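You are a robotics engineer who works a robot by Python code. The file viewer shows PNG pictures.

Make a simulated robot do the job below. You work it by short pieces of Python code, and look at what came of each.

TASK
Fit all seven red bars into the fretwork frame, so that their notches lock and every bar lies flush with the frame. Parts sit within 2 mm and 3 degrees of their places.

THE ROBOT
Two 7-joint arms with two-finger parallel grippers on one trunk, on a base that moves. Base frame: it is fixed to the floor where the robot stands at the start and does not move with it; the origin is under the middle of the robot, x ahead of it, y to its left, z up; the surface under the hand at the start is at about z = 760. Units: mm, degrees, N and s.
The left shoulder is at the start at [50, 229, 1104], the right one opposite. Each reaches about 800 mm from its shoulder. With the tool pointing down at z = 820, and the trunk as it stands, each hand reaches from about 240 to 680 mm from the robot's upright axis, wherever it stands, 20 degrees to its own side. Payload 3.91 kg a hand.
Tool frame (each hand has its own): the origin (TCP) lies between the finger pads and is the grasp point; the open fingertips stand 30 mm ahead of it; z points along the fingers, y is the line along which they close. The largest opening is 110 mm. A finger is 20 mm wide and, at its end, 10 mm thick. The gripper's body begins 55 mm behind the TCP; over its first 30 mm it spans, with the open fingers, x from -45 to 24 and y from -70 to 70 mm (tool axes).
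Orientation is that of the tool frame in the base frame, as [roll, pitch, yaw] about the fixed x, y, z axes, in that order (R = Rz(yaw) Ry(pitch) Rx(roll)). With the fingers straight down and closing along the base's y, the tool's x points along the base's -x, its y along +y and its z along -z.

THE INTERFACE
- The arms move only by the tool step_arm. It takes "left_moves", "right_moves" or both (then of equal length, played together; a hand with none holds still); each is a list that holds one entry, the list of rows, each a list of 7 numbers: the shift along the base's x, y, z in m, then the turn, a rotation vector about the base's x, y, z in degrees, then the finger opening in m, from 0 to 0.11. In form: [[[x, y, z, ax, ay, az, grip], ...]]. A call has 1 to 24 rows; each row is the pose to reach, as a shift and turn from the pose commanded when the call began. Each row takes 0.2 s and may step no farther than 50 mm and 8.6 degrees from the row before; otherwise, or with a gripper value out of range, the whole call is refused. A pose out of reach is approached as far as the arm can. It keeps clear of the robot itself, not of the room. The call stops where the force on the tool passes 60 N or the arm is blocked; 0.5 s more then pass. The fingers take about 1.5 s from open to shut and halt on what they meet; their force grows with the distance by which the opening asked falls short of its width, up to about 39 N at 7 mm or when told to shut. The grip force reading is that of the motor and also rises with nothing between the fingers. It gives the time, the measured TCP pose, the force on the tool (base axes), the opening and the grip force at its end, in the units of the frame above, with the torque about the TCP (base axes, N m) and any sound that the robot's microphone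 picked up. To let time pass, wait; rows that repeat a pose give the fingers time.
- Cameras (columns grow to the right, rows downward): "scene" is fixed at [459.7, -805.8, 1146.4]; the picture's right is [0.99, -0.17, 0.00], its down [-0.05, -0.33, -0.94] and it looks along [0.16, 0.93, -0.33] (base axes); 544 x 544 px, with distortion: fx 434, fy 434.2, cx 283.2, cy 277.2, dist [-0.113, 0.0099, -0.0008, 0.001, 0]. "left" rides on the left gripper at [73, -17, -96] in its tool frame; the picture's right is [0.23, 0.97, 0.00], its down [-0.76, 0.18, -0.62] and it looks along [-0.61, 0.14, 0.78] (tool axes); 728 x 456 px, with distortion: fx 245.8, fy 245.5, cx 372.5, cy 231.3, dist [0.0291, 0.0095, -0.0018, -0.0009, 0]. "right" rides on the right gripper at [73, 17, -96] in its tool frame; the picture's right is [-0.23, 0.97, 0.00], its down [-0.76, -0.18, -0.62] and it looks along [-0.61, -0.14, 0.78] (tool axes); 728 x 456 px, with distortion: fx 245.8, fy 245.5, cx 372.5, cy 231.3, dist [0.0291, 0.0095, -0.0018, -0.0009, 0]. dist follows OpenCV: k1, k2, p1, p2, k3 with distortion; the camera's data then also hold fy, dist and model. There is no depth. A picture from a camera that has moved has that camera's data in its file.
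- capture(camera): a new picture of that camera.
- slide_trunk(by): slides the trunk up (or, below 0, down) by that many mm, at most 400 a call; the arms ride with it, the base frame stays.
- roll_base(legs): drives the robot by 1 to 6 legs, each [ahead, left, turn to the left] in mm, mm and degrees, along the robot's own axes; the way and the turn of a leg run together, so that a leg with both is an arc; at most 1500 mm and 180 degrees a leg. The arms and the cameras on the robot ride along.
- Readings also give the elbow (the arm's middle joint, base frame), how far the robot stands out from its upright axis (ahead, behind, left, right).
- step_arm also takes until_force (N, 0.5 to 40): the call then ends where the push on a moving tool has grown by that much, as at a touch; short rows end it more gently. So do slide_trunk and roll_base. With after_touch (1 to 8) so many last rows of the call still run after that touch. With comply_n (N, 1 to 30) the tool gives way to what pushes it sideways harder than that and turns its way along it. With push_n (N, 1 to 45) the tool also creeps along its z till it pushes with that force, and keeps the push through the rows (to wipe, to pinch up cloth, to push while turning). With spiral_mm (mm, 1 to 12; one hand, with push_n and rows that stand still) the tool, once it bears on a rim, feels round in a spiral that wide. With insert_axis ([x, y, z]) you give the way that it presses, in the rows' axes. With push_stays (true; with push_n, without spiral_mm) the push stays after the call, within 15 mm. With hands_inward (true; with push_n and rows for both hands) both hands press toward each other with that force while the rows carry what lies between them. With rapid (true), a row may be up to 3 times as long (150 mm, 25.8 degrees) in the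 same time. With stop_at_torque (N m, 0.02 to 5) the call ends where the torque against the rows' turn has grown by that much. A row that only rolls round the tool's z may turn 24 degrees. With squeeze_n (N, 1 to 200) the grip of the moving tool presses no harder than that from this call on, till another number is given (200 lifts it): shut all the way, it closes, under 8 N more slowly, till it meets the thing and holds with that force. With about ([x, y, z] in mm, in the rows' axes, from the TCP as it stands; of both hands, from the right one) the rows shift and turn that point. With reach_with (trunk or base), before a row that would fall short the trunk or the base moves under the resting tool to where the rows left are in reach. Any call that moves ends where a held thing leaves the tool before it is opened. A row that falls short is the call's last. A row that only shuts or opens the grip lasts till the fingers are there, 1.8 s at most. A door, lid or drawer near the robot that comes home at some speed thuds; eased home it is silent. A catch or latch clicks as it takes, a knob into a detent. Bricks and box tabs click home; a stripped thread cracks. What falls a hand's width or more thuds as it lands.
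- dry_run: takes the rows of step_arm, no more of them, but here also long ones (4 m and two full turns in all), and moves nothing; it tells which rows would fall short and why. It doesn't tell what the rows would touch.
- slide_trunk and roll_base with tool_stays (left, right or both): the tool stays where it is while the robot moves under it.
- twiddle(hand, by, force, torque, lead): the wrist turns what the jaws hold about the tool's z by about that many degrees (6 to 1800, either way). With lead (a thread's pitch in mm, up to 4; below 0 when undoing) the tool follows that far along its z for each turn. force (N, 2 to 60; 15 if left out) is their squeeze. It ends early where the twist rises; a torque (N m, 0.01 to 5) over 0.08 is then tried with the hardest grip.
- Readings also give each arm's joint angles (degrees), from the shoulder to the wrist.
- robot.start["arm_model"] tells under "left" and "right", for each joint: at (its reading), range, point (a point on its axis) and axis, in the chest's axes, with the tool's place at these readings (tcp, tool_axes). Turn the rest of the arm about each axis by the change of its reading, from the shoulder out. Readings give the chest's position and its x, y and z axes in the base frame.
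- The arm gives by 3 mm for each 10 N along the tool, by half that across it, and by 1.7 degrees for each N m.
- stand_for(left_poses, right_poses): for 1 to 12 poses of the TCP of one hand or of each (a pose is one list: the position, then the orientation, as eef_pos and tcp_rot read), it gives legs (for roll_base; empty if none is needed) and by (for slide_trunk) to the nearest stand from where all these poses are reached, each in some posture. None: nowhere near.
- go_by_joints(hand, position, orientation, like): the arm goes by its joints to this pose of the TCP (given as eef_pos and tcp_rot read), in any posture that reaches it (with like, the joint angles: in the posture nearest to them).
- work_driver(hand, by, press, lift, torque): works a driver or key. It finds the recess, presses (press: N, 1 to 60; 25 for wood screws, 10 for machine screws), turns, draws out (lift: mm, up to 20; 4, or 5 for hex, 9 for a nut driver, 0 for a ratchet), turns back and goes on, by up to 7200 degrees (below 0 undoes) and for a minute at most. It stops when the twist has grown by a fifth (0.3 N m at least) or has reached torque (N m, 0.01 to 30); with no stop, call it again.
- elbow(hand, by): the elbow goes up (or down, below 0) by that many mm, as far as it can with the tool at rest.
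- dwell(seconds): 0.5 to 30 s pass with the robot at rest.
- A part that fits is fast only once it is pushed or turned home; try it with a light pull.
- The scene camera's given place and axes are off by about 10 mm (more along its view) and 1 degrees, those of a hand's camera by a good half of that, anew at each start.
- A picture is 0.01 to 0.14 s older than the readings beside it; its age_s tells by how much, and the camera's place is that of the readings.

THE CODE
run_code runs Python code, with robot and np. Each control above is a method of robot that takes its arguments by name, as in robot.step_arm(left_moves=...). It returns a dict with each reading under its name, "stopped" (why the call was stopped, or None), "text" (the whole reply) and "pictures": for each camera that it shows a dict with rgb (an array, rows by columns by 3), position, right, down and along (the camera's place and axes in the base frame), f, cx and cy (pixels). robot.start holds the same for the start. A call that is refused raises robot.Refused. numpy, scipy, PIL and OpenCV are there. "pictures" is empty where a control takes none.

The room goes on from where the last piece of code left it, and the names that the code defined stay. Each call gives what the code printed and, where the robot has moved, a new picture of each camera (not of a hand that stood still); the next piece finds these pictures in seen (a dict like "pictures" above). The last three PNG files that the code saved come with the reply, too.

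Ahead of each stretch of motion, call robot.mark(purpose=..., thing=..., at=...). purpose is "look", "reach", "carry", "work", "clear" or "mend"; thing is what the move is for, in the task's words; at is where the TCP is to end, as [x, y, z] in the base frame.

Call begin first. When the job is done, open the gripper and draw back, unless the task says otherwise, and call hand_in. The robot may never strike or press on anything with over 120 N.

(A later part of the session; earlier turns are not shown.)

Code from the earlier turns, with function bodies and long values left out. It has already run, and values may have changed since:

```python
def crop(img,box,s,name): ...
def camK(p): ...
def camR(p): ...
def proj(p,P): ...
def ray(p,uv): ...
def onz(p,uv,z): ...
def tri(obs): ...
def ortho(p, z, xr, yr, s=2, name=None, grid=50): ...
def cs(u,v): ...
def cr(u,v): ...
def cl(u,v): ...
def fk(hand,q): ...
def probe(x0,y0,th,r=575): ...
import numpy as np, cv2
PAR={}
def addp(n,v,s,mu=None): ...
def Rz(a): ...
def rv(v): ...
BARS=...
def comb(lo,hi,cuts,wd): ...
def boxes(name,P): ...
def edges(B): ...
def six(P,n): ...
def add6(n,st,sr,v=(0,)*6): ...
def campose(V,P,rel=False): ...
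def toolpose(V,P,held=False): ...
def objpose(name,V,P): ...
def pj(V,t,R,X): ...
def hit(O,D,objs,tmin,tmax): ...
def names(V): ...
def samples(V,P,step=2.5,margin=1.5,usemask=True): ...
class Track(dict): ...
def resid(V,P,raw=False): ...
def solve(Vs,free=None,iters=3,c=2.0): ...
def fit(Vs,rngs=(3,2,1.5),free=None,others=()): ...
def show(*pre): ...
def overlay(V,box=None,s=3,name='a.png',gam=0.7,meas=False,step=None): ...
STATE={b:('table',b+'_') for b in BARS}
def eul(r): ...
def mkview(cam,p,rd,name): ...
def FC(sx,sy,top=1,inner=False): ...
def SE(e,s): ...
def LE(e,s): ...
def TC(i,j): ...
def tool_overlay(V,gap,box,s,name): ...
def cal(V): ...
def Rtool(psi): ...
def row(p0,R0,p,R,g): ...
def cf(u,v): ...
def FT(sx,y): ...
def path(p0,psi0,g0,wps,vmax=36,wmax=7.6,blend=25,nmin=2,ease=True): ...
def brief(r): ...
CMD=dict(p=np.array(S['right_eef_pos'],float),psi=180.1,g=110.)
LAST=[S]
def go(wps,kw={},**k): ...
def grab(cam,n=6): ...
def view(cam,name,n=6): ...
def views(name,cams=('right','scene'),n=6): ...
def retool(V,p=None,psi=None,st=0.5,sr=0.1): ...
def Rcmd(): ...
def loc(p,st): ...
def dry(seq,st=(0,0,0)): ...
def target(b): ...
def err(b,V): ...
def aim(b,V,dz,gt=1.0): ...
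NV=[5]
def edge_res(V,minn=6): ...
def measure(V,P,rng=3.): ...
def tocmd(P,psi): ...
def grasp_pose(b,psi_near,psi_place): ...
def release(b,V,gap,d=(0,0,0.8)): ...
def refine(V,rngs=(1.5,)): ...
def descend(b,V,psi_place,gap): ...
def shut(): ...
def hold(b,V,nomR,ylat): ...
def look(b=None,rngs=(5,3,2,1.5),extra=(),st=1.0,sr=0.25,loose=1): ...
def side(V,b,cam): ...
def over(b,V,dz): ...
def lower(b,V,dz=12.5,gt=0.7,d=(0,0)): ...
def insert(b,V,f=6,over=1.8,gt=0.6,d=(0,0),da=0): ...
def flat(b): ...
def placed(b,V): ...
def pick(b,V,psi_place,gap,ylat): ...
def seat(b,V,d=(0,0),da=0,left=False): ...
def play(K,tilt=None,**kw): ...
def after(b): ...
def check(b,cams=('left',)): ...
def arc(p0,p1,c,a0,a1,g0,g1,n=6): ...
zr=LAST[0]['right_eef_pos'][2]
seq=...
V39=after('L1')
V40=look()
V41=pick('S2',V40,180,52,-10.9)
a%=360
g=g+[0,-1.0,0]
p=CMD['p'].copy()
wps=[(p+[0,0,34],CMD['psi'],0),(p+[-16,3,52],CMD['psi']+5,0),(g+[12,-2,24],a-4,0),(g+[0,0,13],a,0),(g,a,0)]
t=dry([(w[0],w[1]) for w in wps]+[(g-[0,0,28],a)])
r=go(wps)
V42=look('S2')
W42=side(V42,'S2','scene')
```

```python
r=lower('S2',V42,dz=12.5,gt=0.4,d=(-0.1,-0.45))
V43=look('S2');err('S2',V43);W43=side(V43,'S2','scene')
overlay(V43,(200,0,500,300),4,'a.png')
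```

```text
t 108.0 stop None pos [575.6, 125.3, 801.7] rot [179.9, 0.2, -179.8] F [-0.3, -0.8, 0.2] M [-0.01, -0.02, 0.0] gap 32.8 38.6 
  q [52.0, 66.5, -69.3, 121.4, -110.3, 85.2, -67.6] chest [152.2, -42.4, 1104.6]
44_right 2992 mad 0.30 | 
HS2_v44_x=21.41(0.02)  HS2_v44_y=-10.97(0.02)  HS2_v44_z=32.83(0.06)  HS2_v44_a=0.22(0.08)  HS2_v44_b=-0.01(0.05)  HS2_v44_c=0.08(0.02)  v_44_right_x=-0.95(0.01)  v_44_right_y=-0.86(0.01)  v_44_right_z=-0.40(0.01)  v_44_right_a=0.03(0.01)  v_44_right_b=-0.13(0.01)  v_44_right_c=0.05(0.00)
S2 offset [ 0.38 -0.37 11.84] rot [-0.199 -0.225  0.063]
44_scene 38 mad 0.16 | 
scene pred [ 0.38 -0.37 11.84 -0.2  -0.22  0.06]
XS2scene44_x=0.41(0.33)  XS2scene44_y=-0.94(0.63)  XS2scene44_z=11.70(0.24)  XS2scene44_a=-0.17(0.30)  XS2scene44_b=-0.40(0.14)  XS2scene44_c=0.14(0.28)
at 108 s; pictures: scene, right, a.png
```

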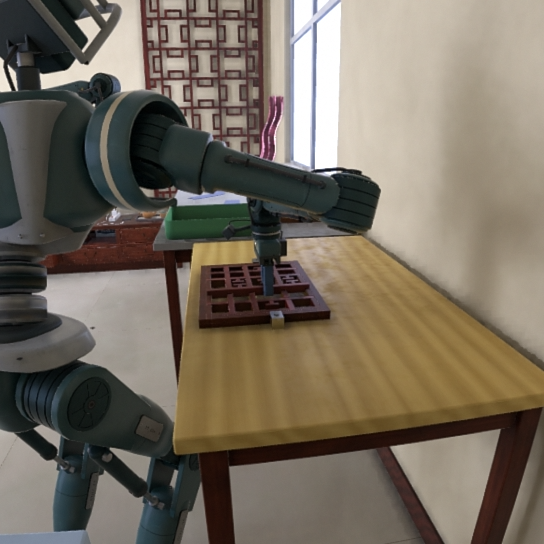

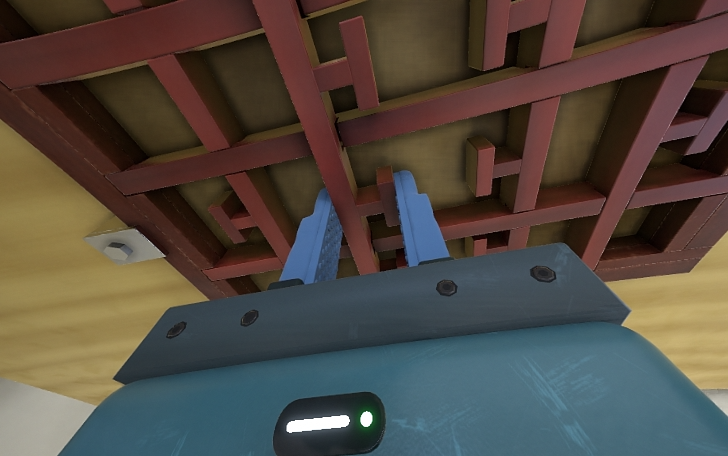

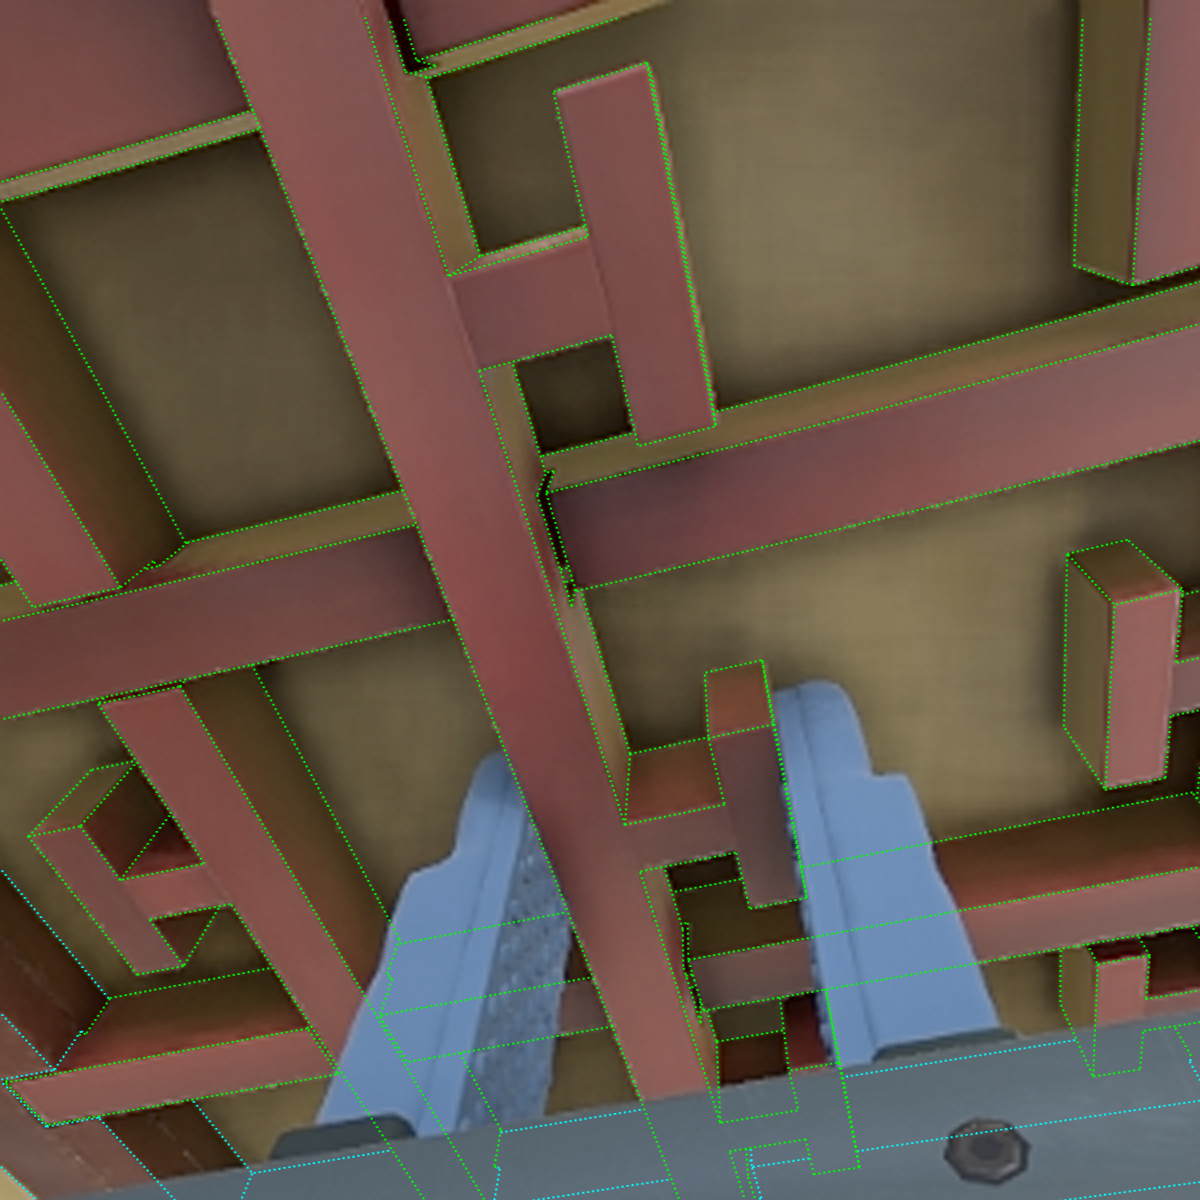

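```python
r=insert('S2',V43,f=8,gt=0,d=(0.28,-0.22),da=0.05,over=2.0)
V44=after('S2');W44=side(V44,'S2','scene')
```

```text
t 109.5 stop None pos [576.6, 126.2, 789.9] rot [-180.0, 0.1, -179.8] F [1.4, -0.8, 3.1] M [-0.06, 0.31, 0.06] gap 32.8 38.7 
  q [50.8, 66.0, -70.0, 120.3, -111.5, 83.7, -68.1] chest [152.1, -42.5, 1104.7]
[]
45_right 2900 mad 0.36 | 
HS2_v45_x=21.41(0.04)  HS2_v45_y=-10.97(0.04)  HS2_v45_z=32.91(0.07)  HS2_v45_a=0.16(0.11)  HS2_v45_b=0.12(0.09)  HS2_v45_c=0.02(0.03)  v_45_right_x=-0.81(0.01)  v_45_right_y=-0.59(0.01)  v_45_right_z=1.65(0.01)  v_45_right_a=0.06(0.01)  v_45_right_b=0.10(0.01)  v_45_right_c=0.09(0.00)
S2 offset [0.29 0.04 0.05] rot [-0.111  0.148  0.146]
45_scene 17 mad 0.25 | 
scene pred [ 0.29  0.04  0.05 -0.11  0.15  0.15]
XS2scene45_x=0.10(0.51)  XS2scene45_y=0.09(0.72)  XS2scene45_z=0.05(0.25)  XS2scene45_a=-0.14(0.29)  XS2scene45_b=0.23(0.20)  XS2scene45_c=0.14(0.28)
at 110 s; pictures: scene, right, a.png, b.png, c.png
```

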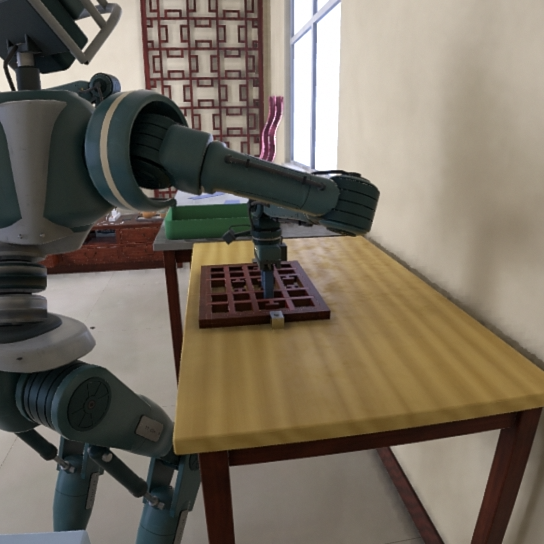

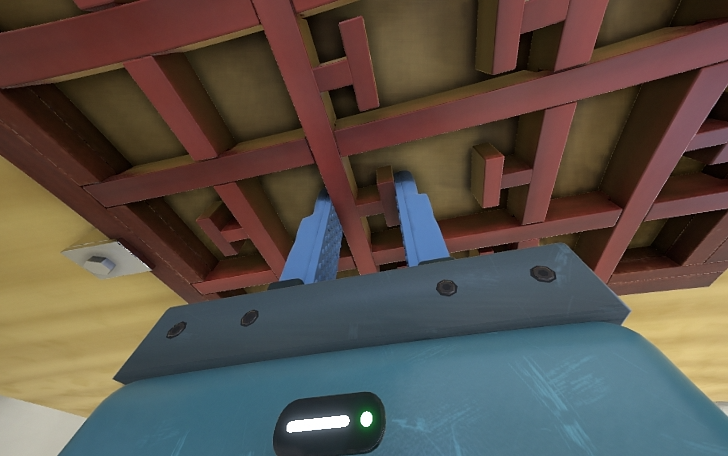

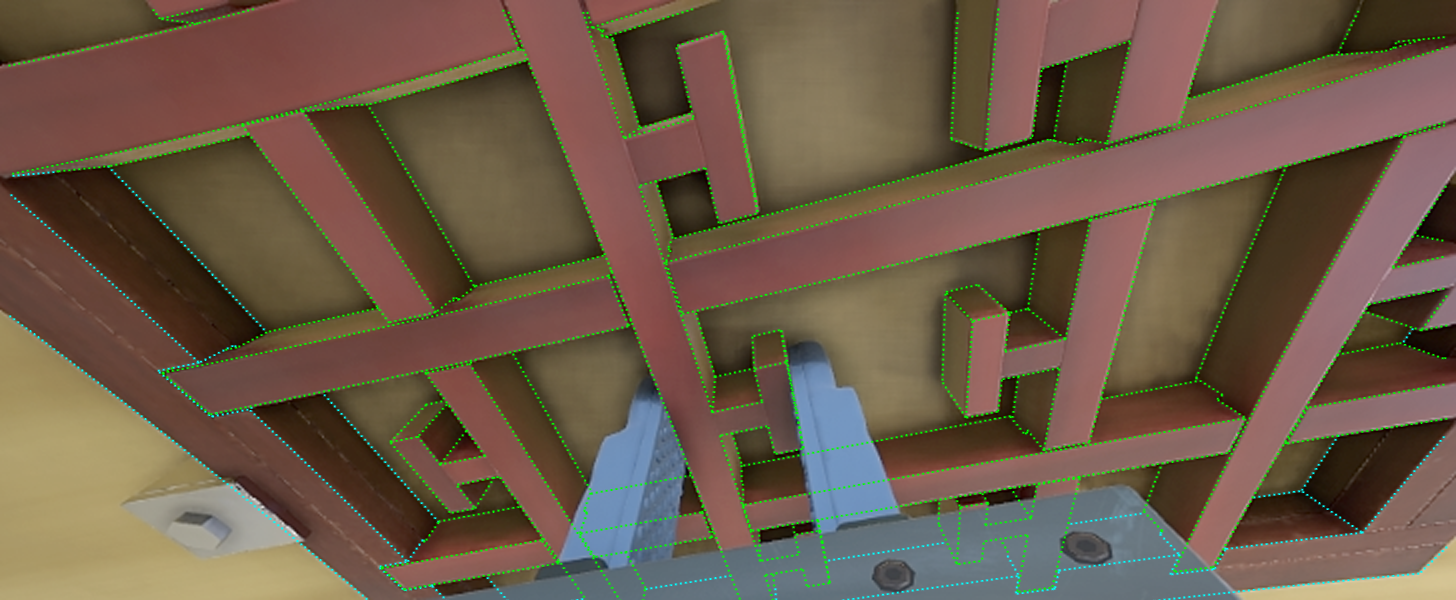

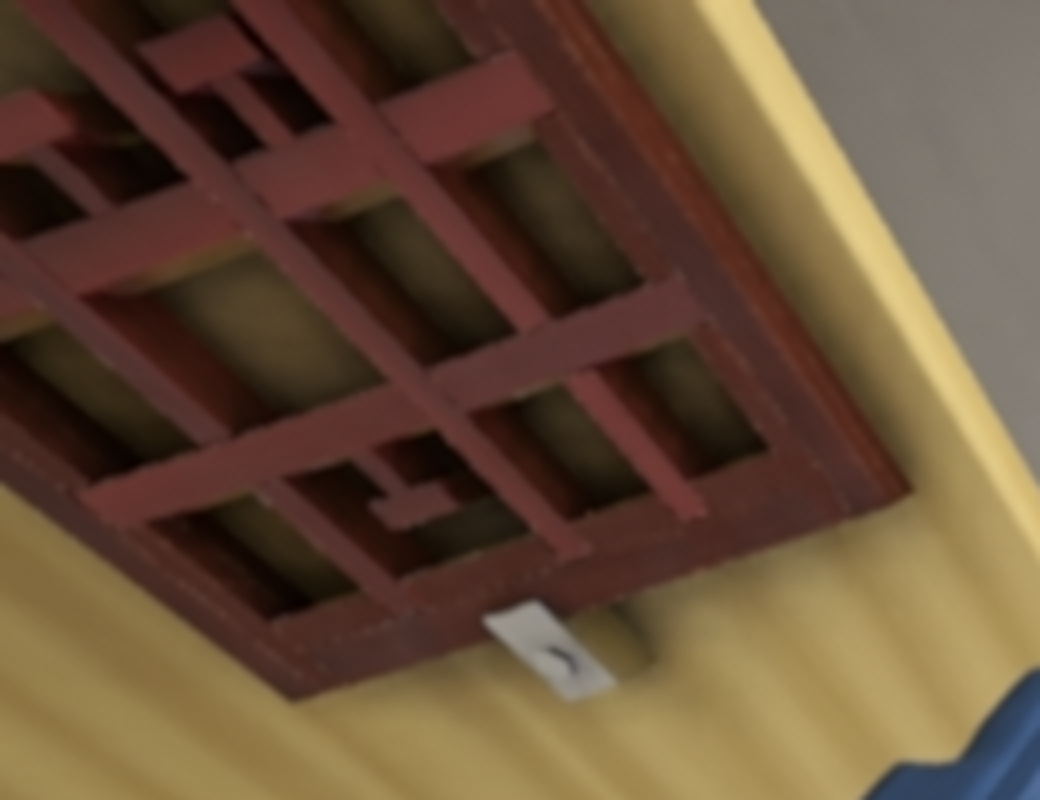

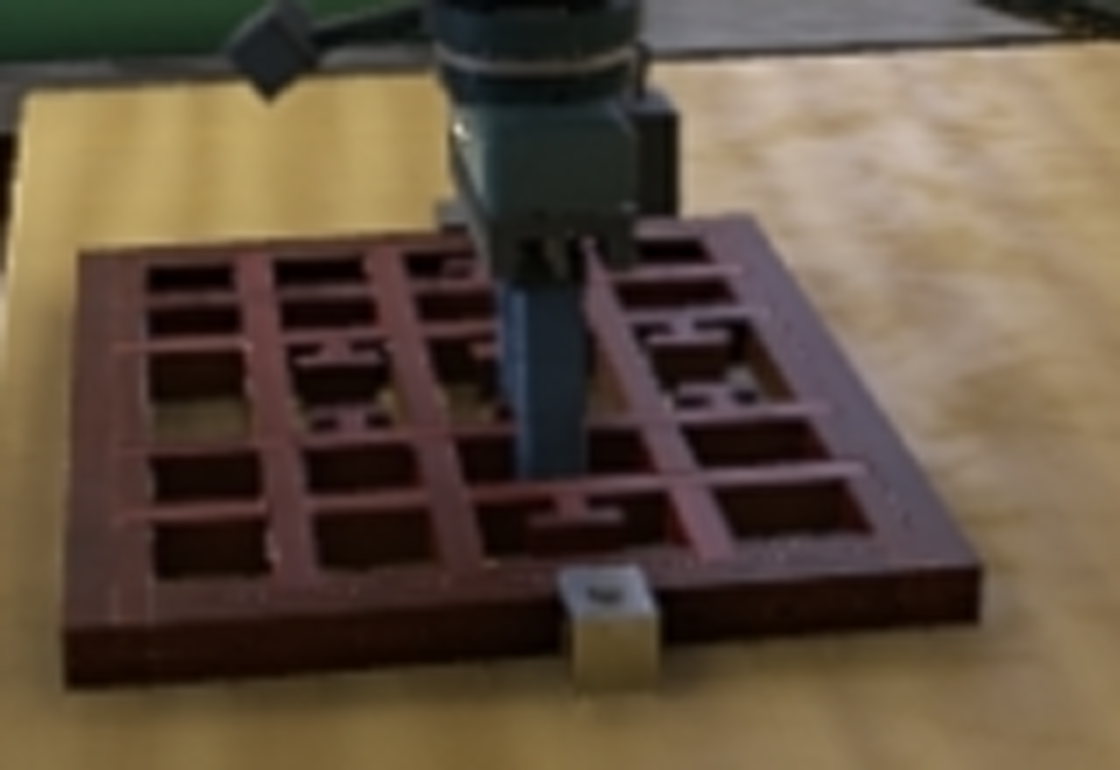

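```python
p=CMD['p'].copy();end=np.array([590,135,965.])
wps=[(p+[0,0,40],CMD['psi'],46),(end,CMD['psi'],110)]
t=dry([(w[0],w[1]) for w in wps]);print(t);assert t.startswith('every')
release('S2',V44,46,(0,0,0))
robot.mark(purpose='clear',thing='finished fretwork frame',at=[float(v) for v in end])
r=go(wps,dict(tilt=(0,0)))
V45=look();Wf=view('scene',str(NV[0]));Wl=view('left',str(NV[0]));add6('vLf_',2,0.1,[PAR['vL_'+c] for c in 'xyzabc']);Wl['key']='vLf_'
for b in BARS:
    k='E%s_'%b;add6(k,2,1.5)
    for V in (V45,Wf,Wl): V['state'][b]=('placed',k)
    if b!='S2':
        for V in (V42,V44): V['state'][b]=('placed',k)
fit([V45,Wf,Wl,V42,V44],(2,1.5,1.5),free=lambda q:q.startswith(('E','vLf',V45['key'])))
for b in BARS: print(b,[round(PAR['E%s_'%b+c],2) for c in 'xyzabc'])
print(LAST[0]['right_finger_gap'],LAST[0]['left_finger_gap'])
crop((255*(V45['rgb']/255.)**0.7).astype(np.uint8),(130,0,640,320),3,'a.png');crop(Wf['rgb'],(190,230,350,340),7,'b.png')
```

```text
every row is in reach
S2 offset [0.29 0.04 0.05] rot [-0.111  0.148  0.146]
t 110.1 stop None pos [574.7, 126.8, 790.0] rot [179.9, 0.1, -179.7] F [0.1, 1.7, 2.4] M [-0.03, 0.0, 0.0] gap 45.6 0.0 
  q [50.8, 65.9, -70.0, 120.1, -111.5, 83.7, -68.1] chest [152.0, -42.2, 1104.6]
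t 111.9 stop None pos [588.2, 138.5, 964.0] rot [-180.0, 0.1, -179.7] F [0.3, -0.2, 0.2] M [-0.01, 0.0, 0.04] gap 109.7 0.0 
  q [72.0, 65.5, -59.0, 121.1, -89.0, 106.3, -67.0] chest [152.1, -42.0, 1104.7]
46_right 1900 mad 0.24 | 
v_46_right_x=-2.05(0.13)  v_46_right_y=0.51(0.09)  v_46_right_z=0.76(0.04)  v_46_right_a=0.16(0.02)  v_46_right_b=0.10(0.04)  v_46_right_c=0.13(0.01)
46_right 1899 mad 0.21 | 46_scene 403 mad 0.22 | 46_left 970 mad 0.29 | 43_right 3046 mad 0.27 | 45_right 2963 mad 0.30 | 
S1 [np.float64(-0.15), np.float64(0.08), np.float64(-0.2), np.float64(0.01), np.float64(0.2), np.float64(0.01)]
S2 [np.float64(0.28), np.float64(-0.03), np.float64(0.1), np.float64(-0.21), np.float64(0.34), np.float64(0.11)]
S3 [np.float64(0.04), np.float64(-0.08), np.float64(-0.26), np.float64(0.14), np.float64(0.06), np.float64(-0.2)]
S4 [np.float64(-0.19), np.float64(-0.14), np.float64(0.19), np.float64(-0.64), np.float64(0.28), np.float64(0.19)]
L1 [np.float64(0.14), np.float64(-0.3), np.float64(-0.11), np.float64(0.19), np.float64(-0.01), np.float64(0.06)]
L2 [np.float64(0.39), np.float64(0.07), np.float64(0.33), np.float64(-0.28), np.float64(0.29), np.float64(0.09)]
L3 [np.float64(0.25), np.float64(-0.13), np.float64(0.0), np.float64(-0.05), np.float64(-0.18), np.float64(-0.03)]
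109.7 109.9
at 112 s; pictures: scene, right, a.png, b.png
```

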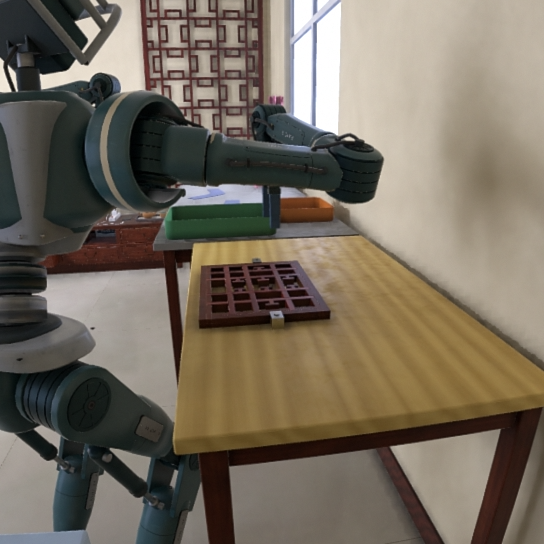

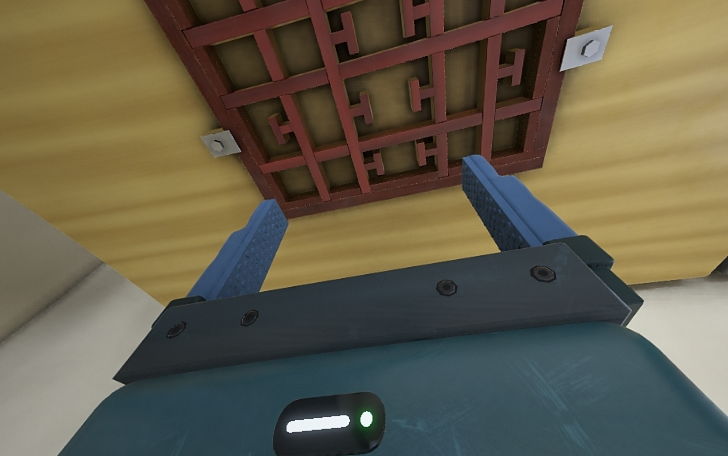

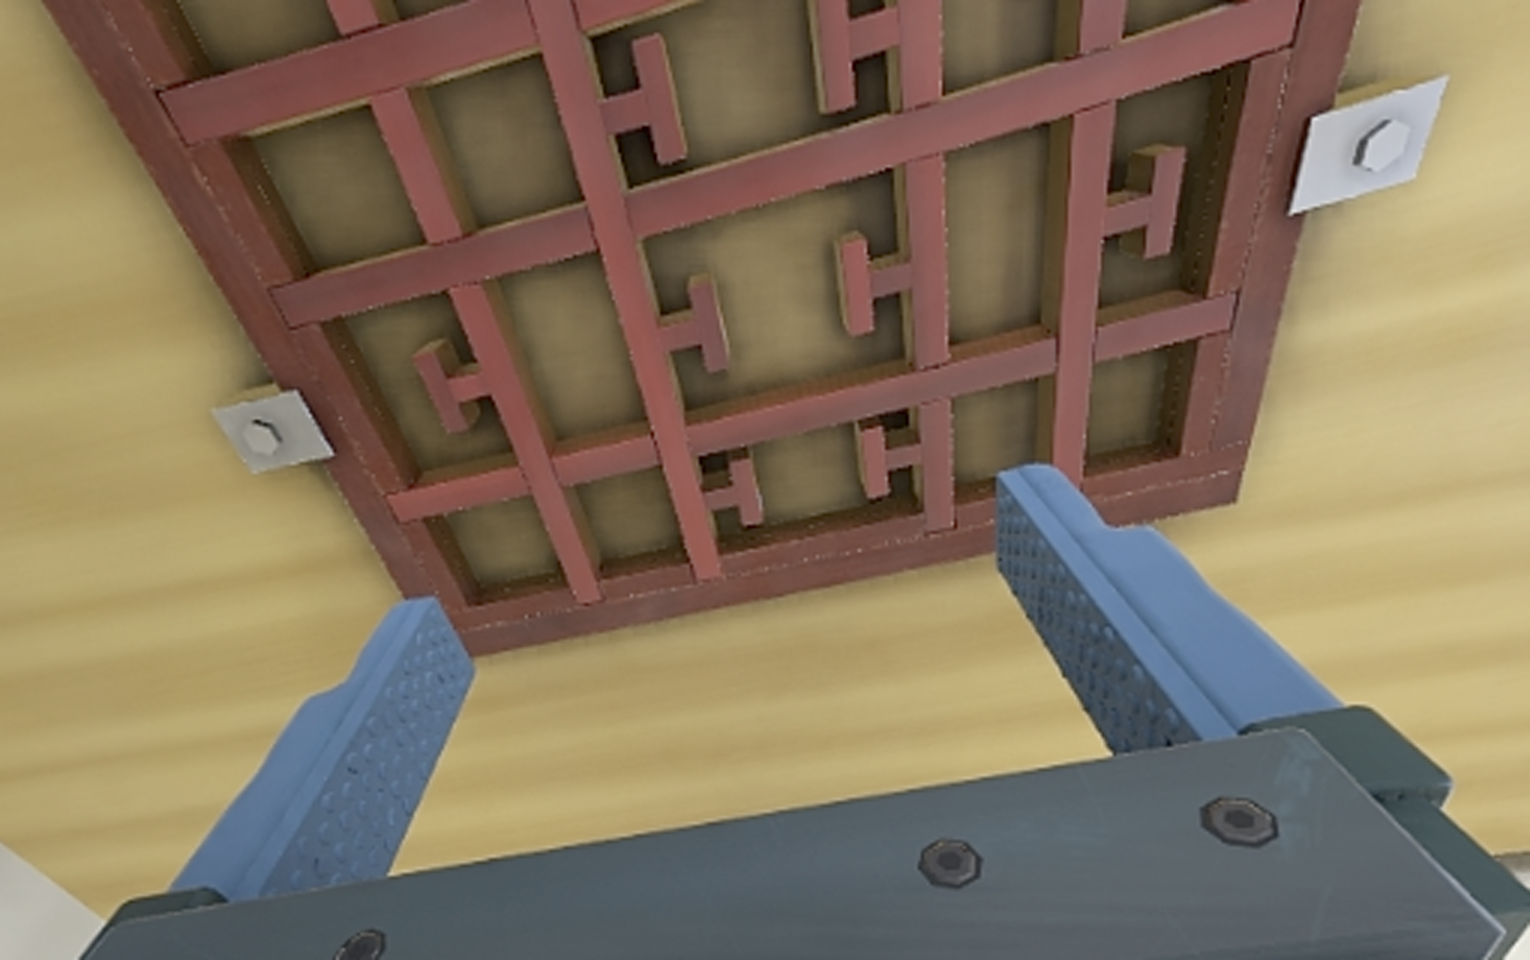

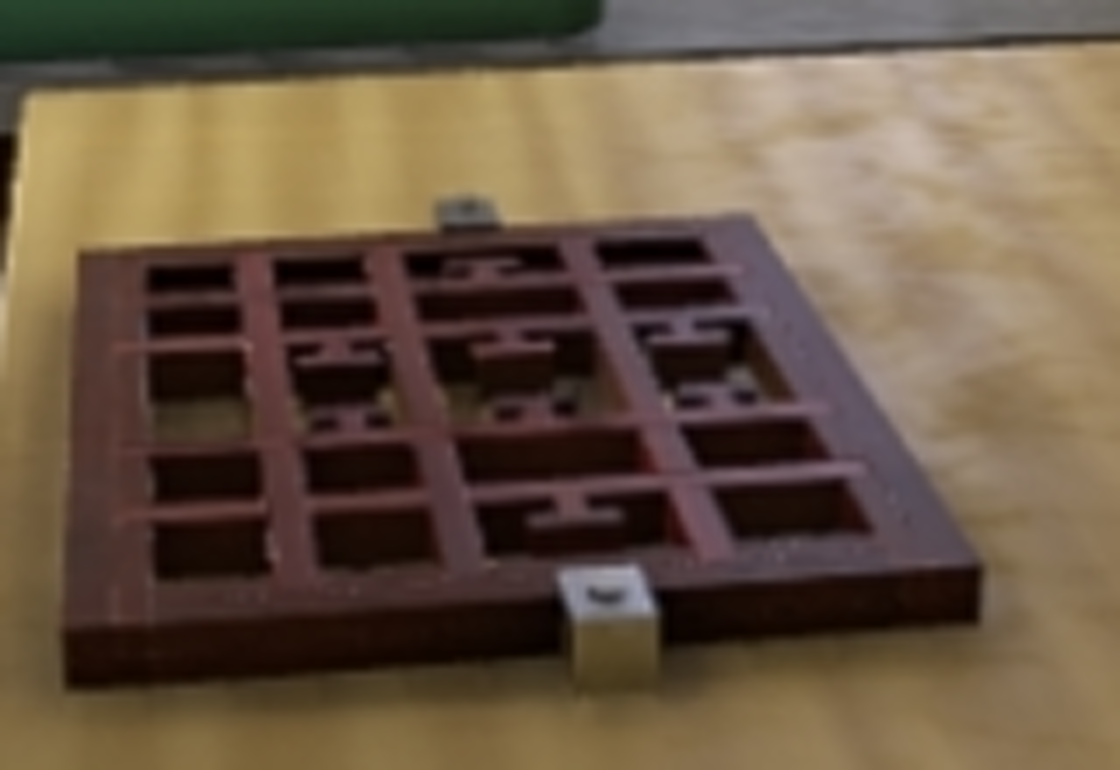

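Request:
hand_in()

```text
Handed in.
```

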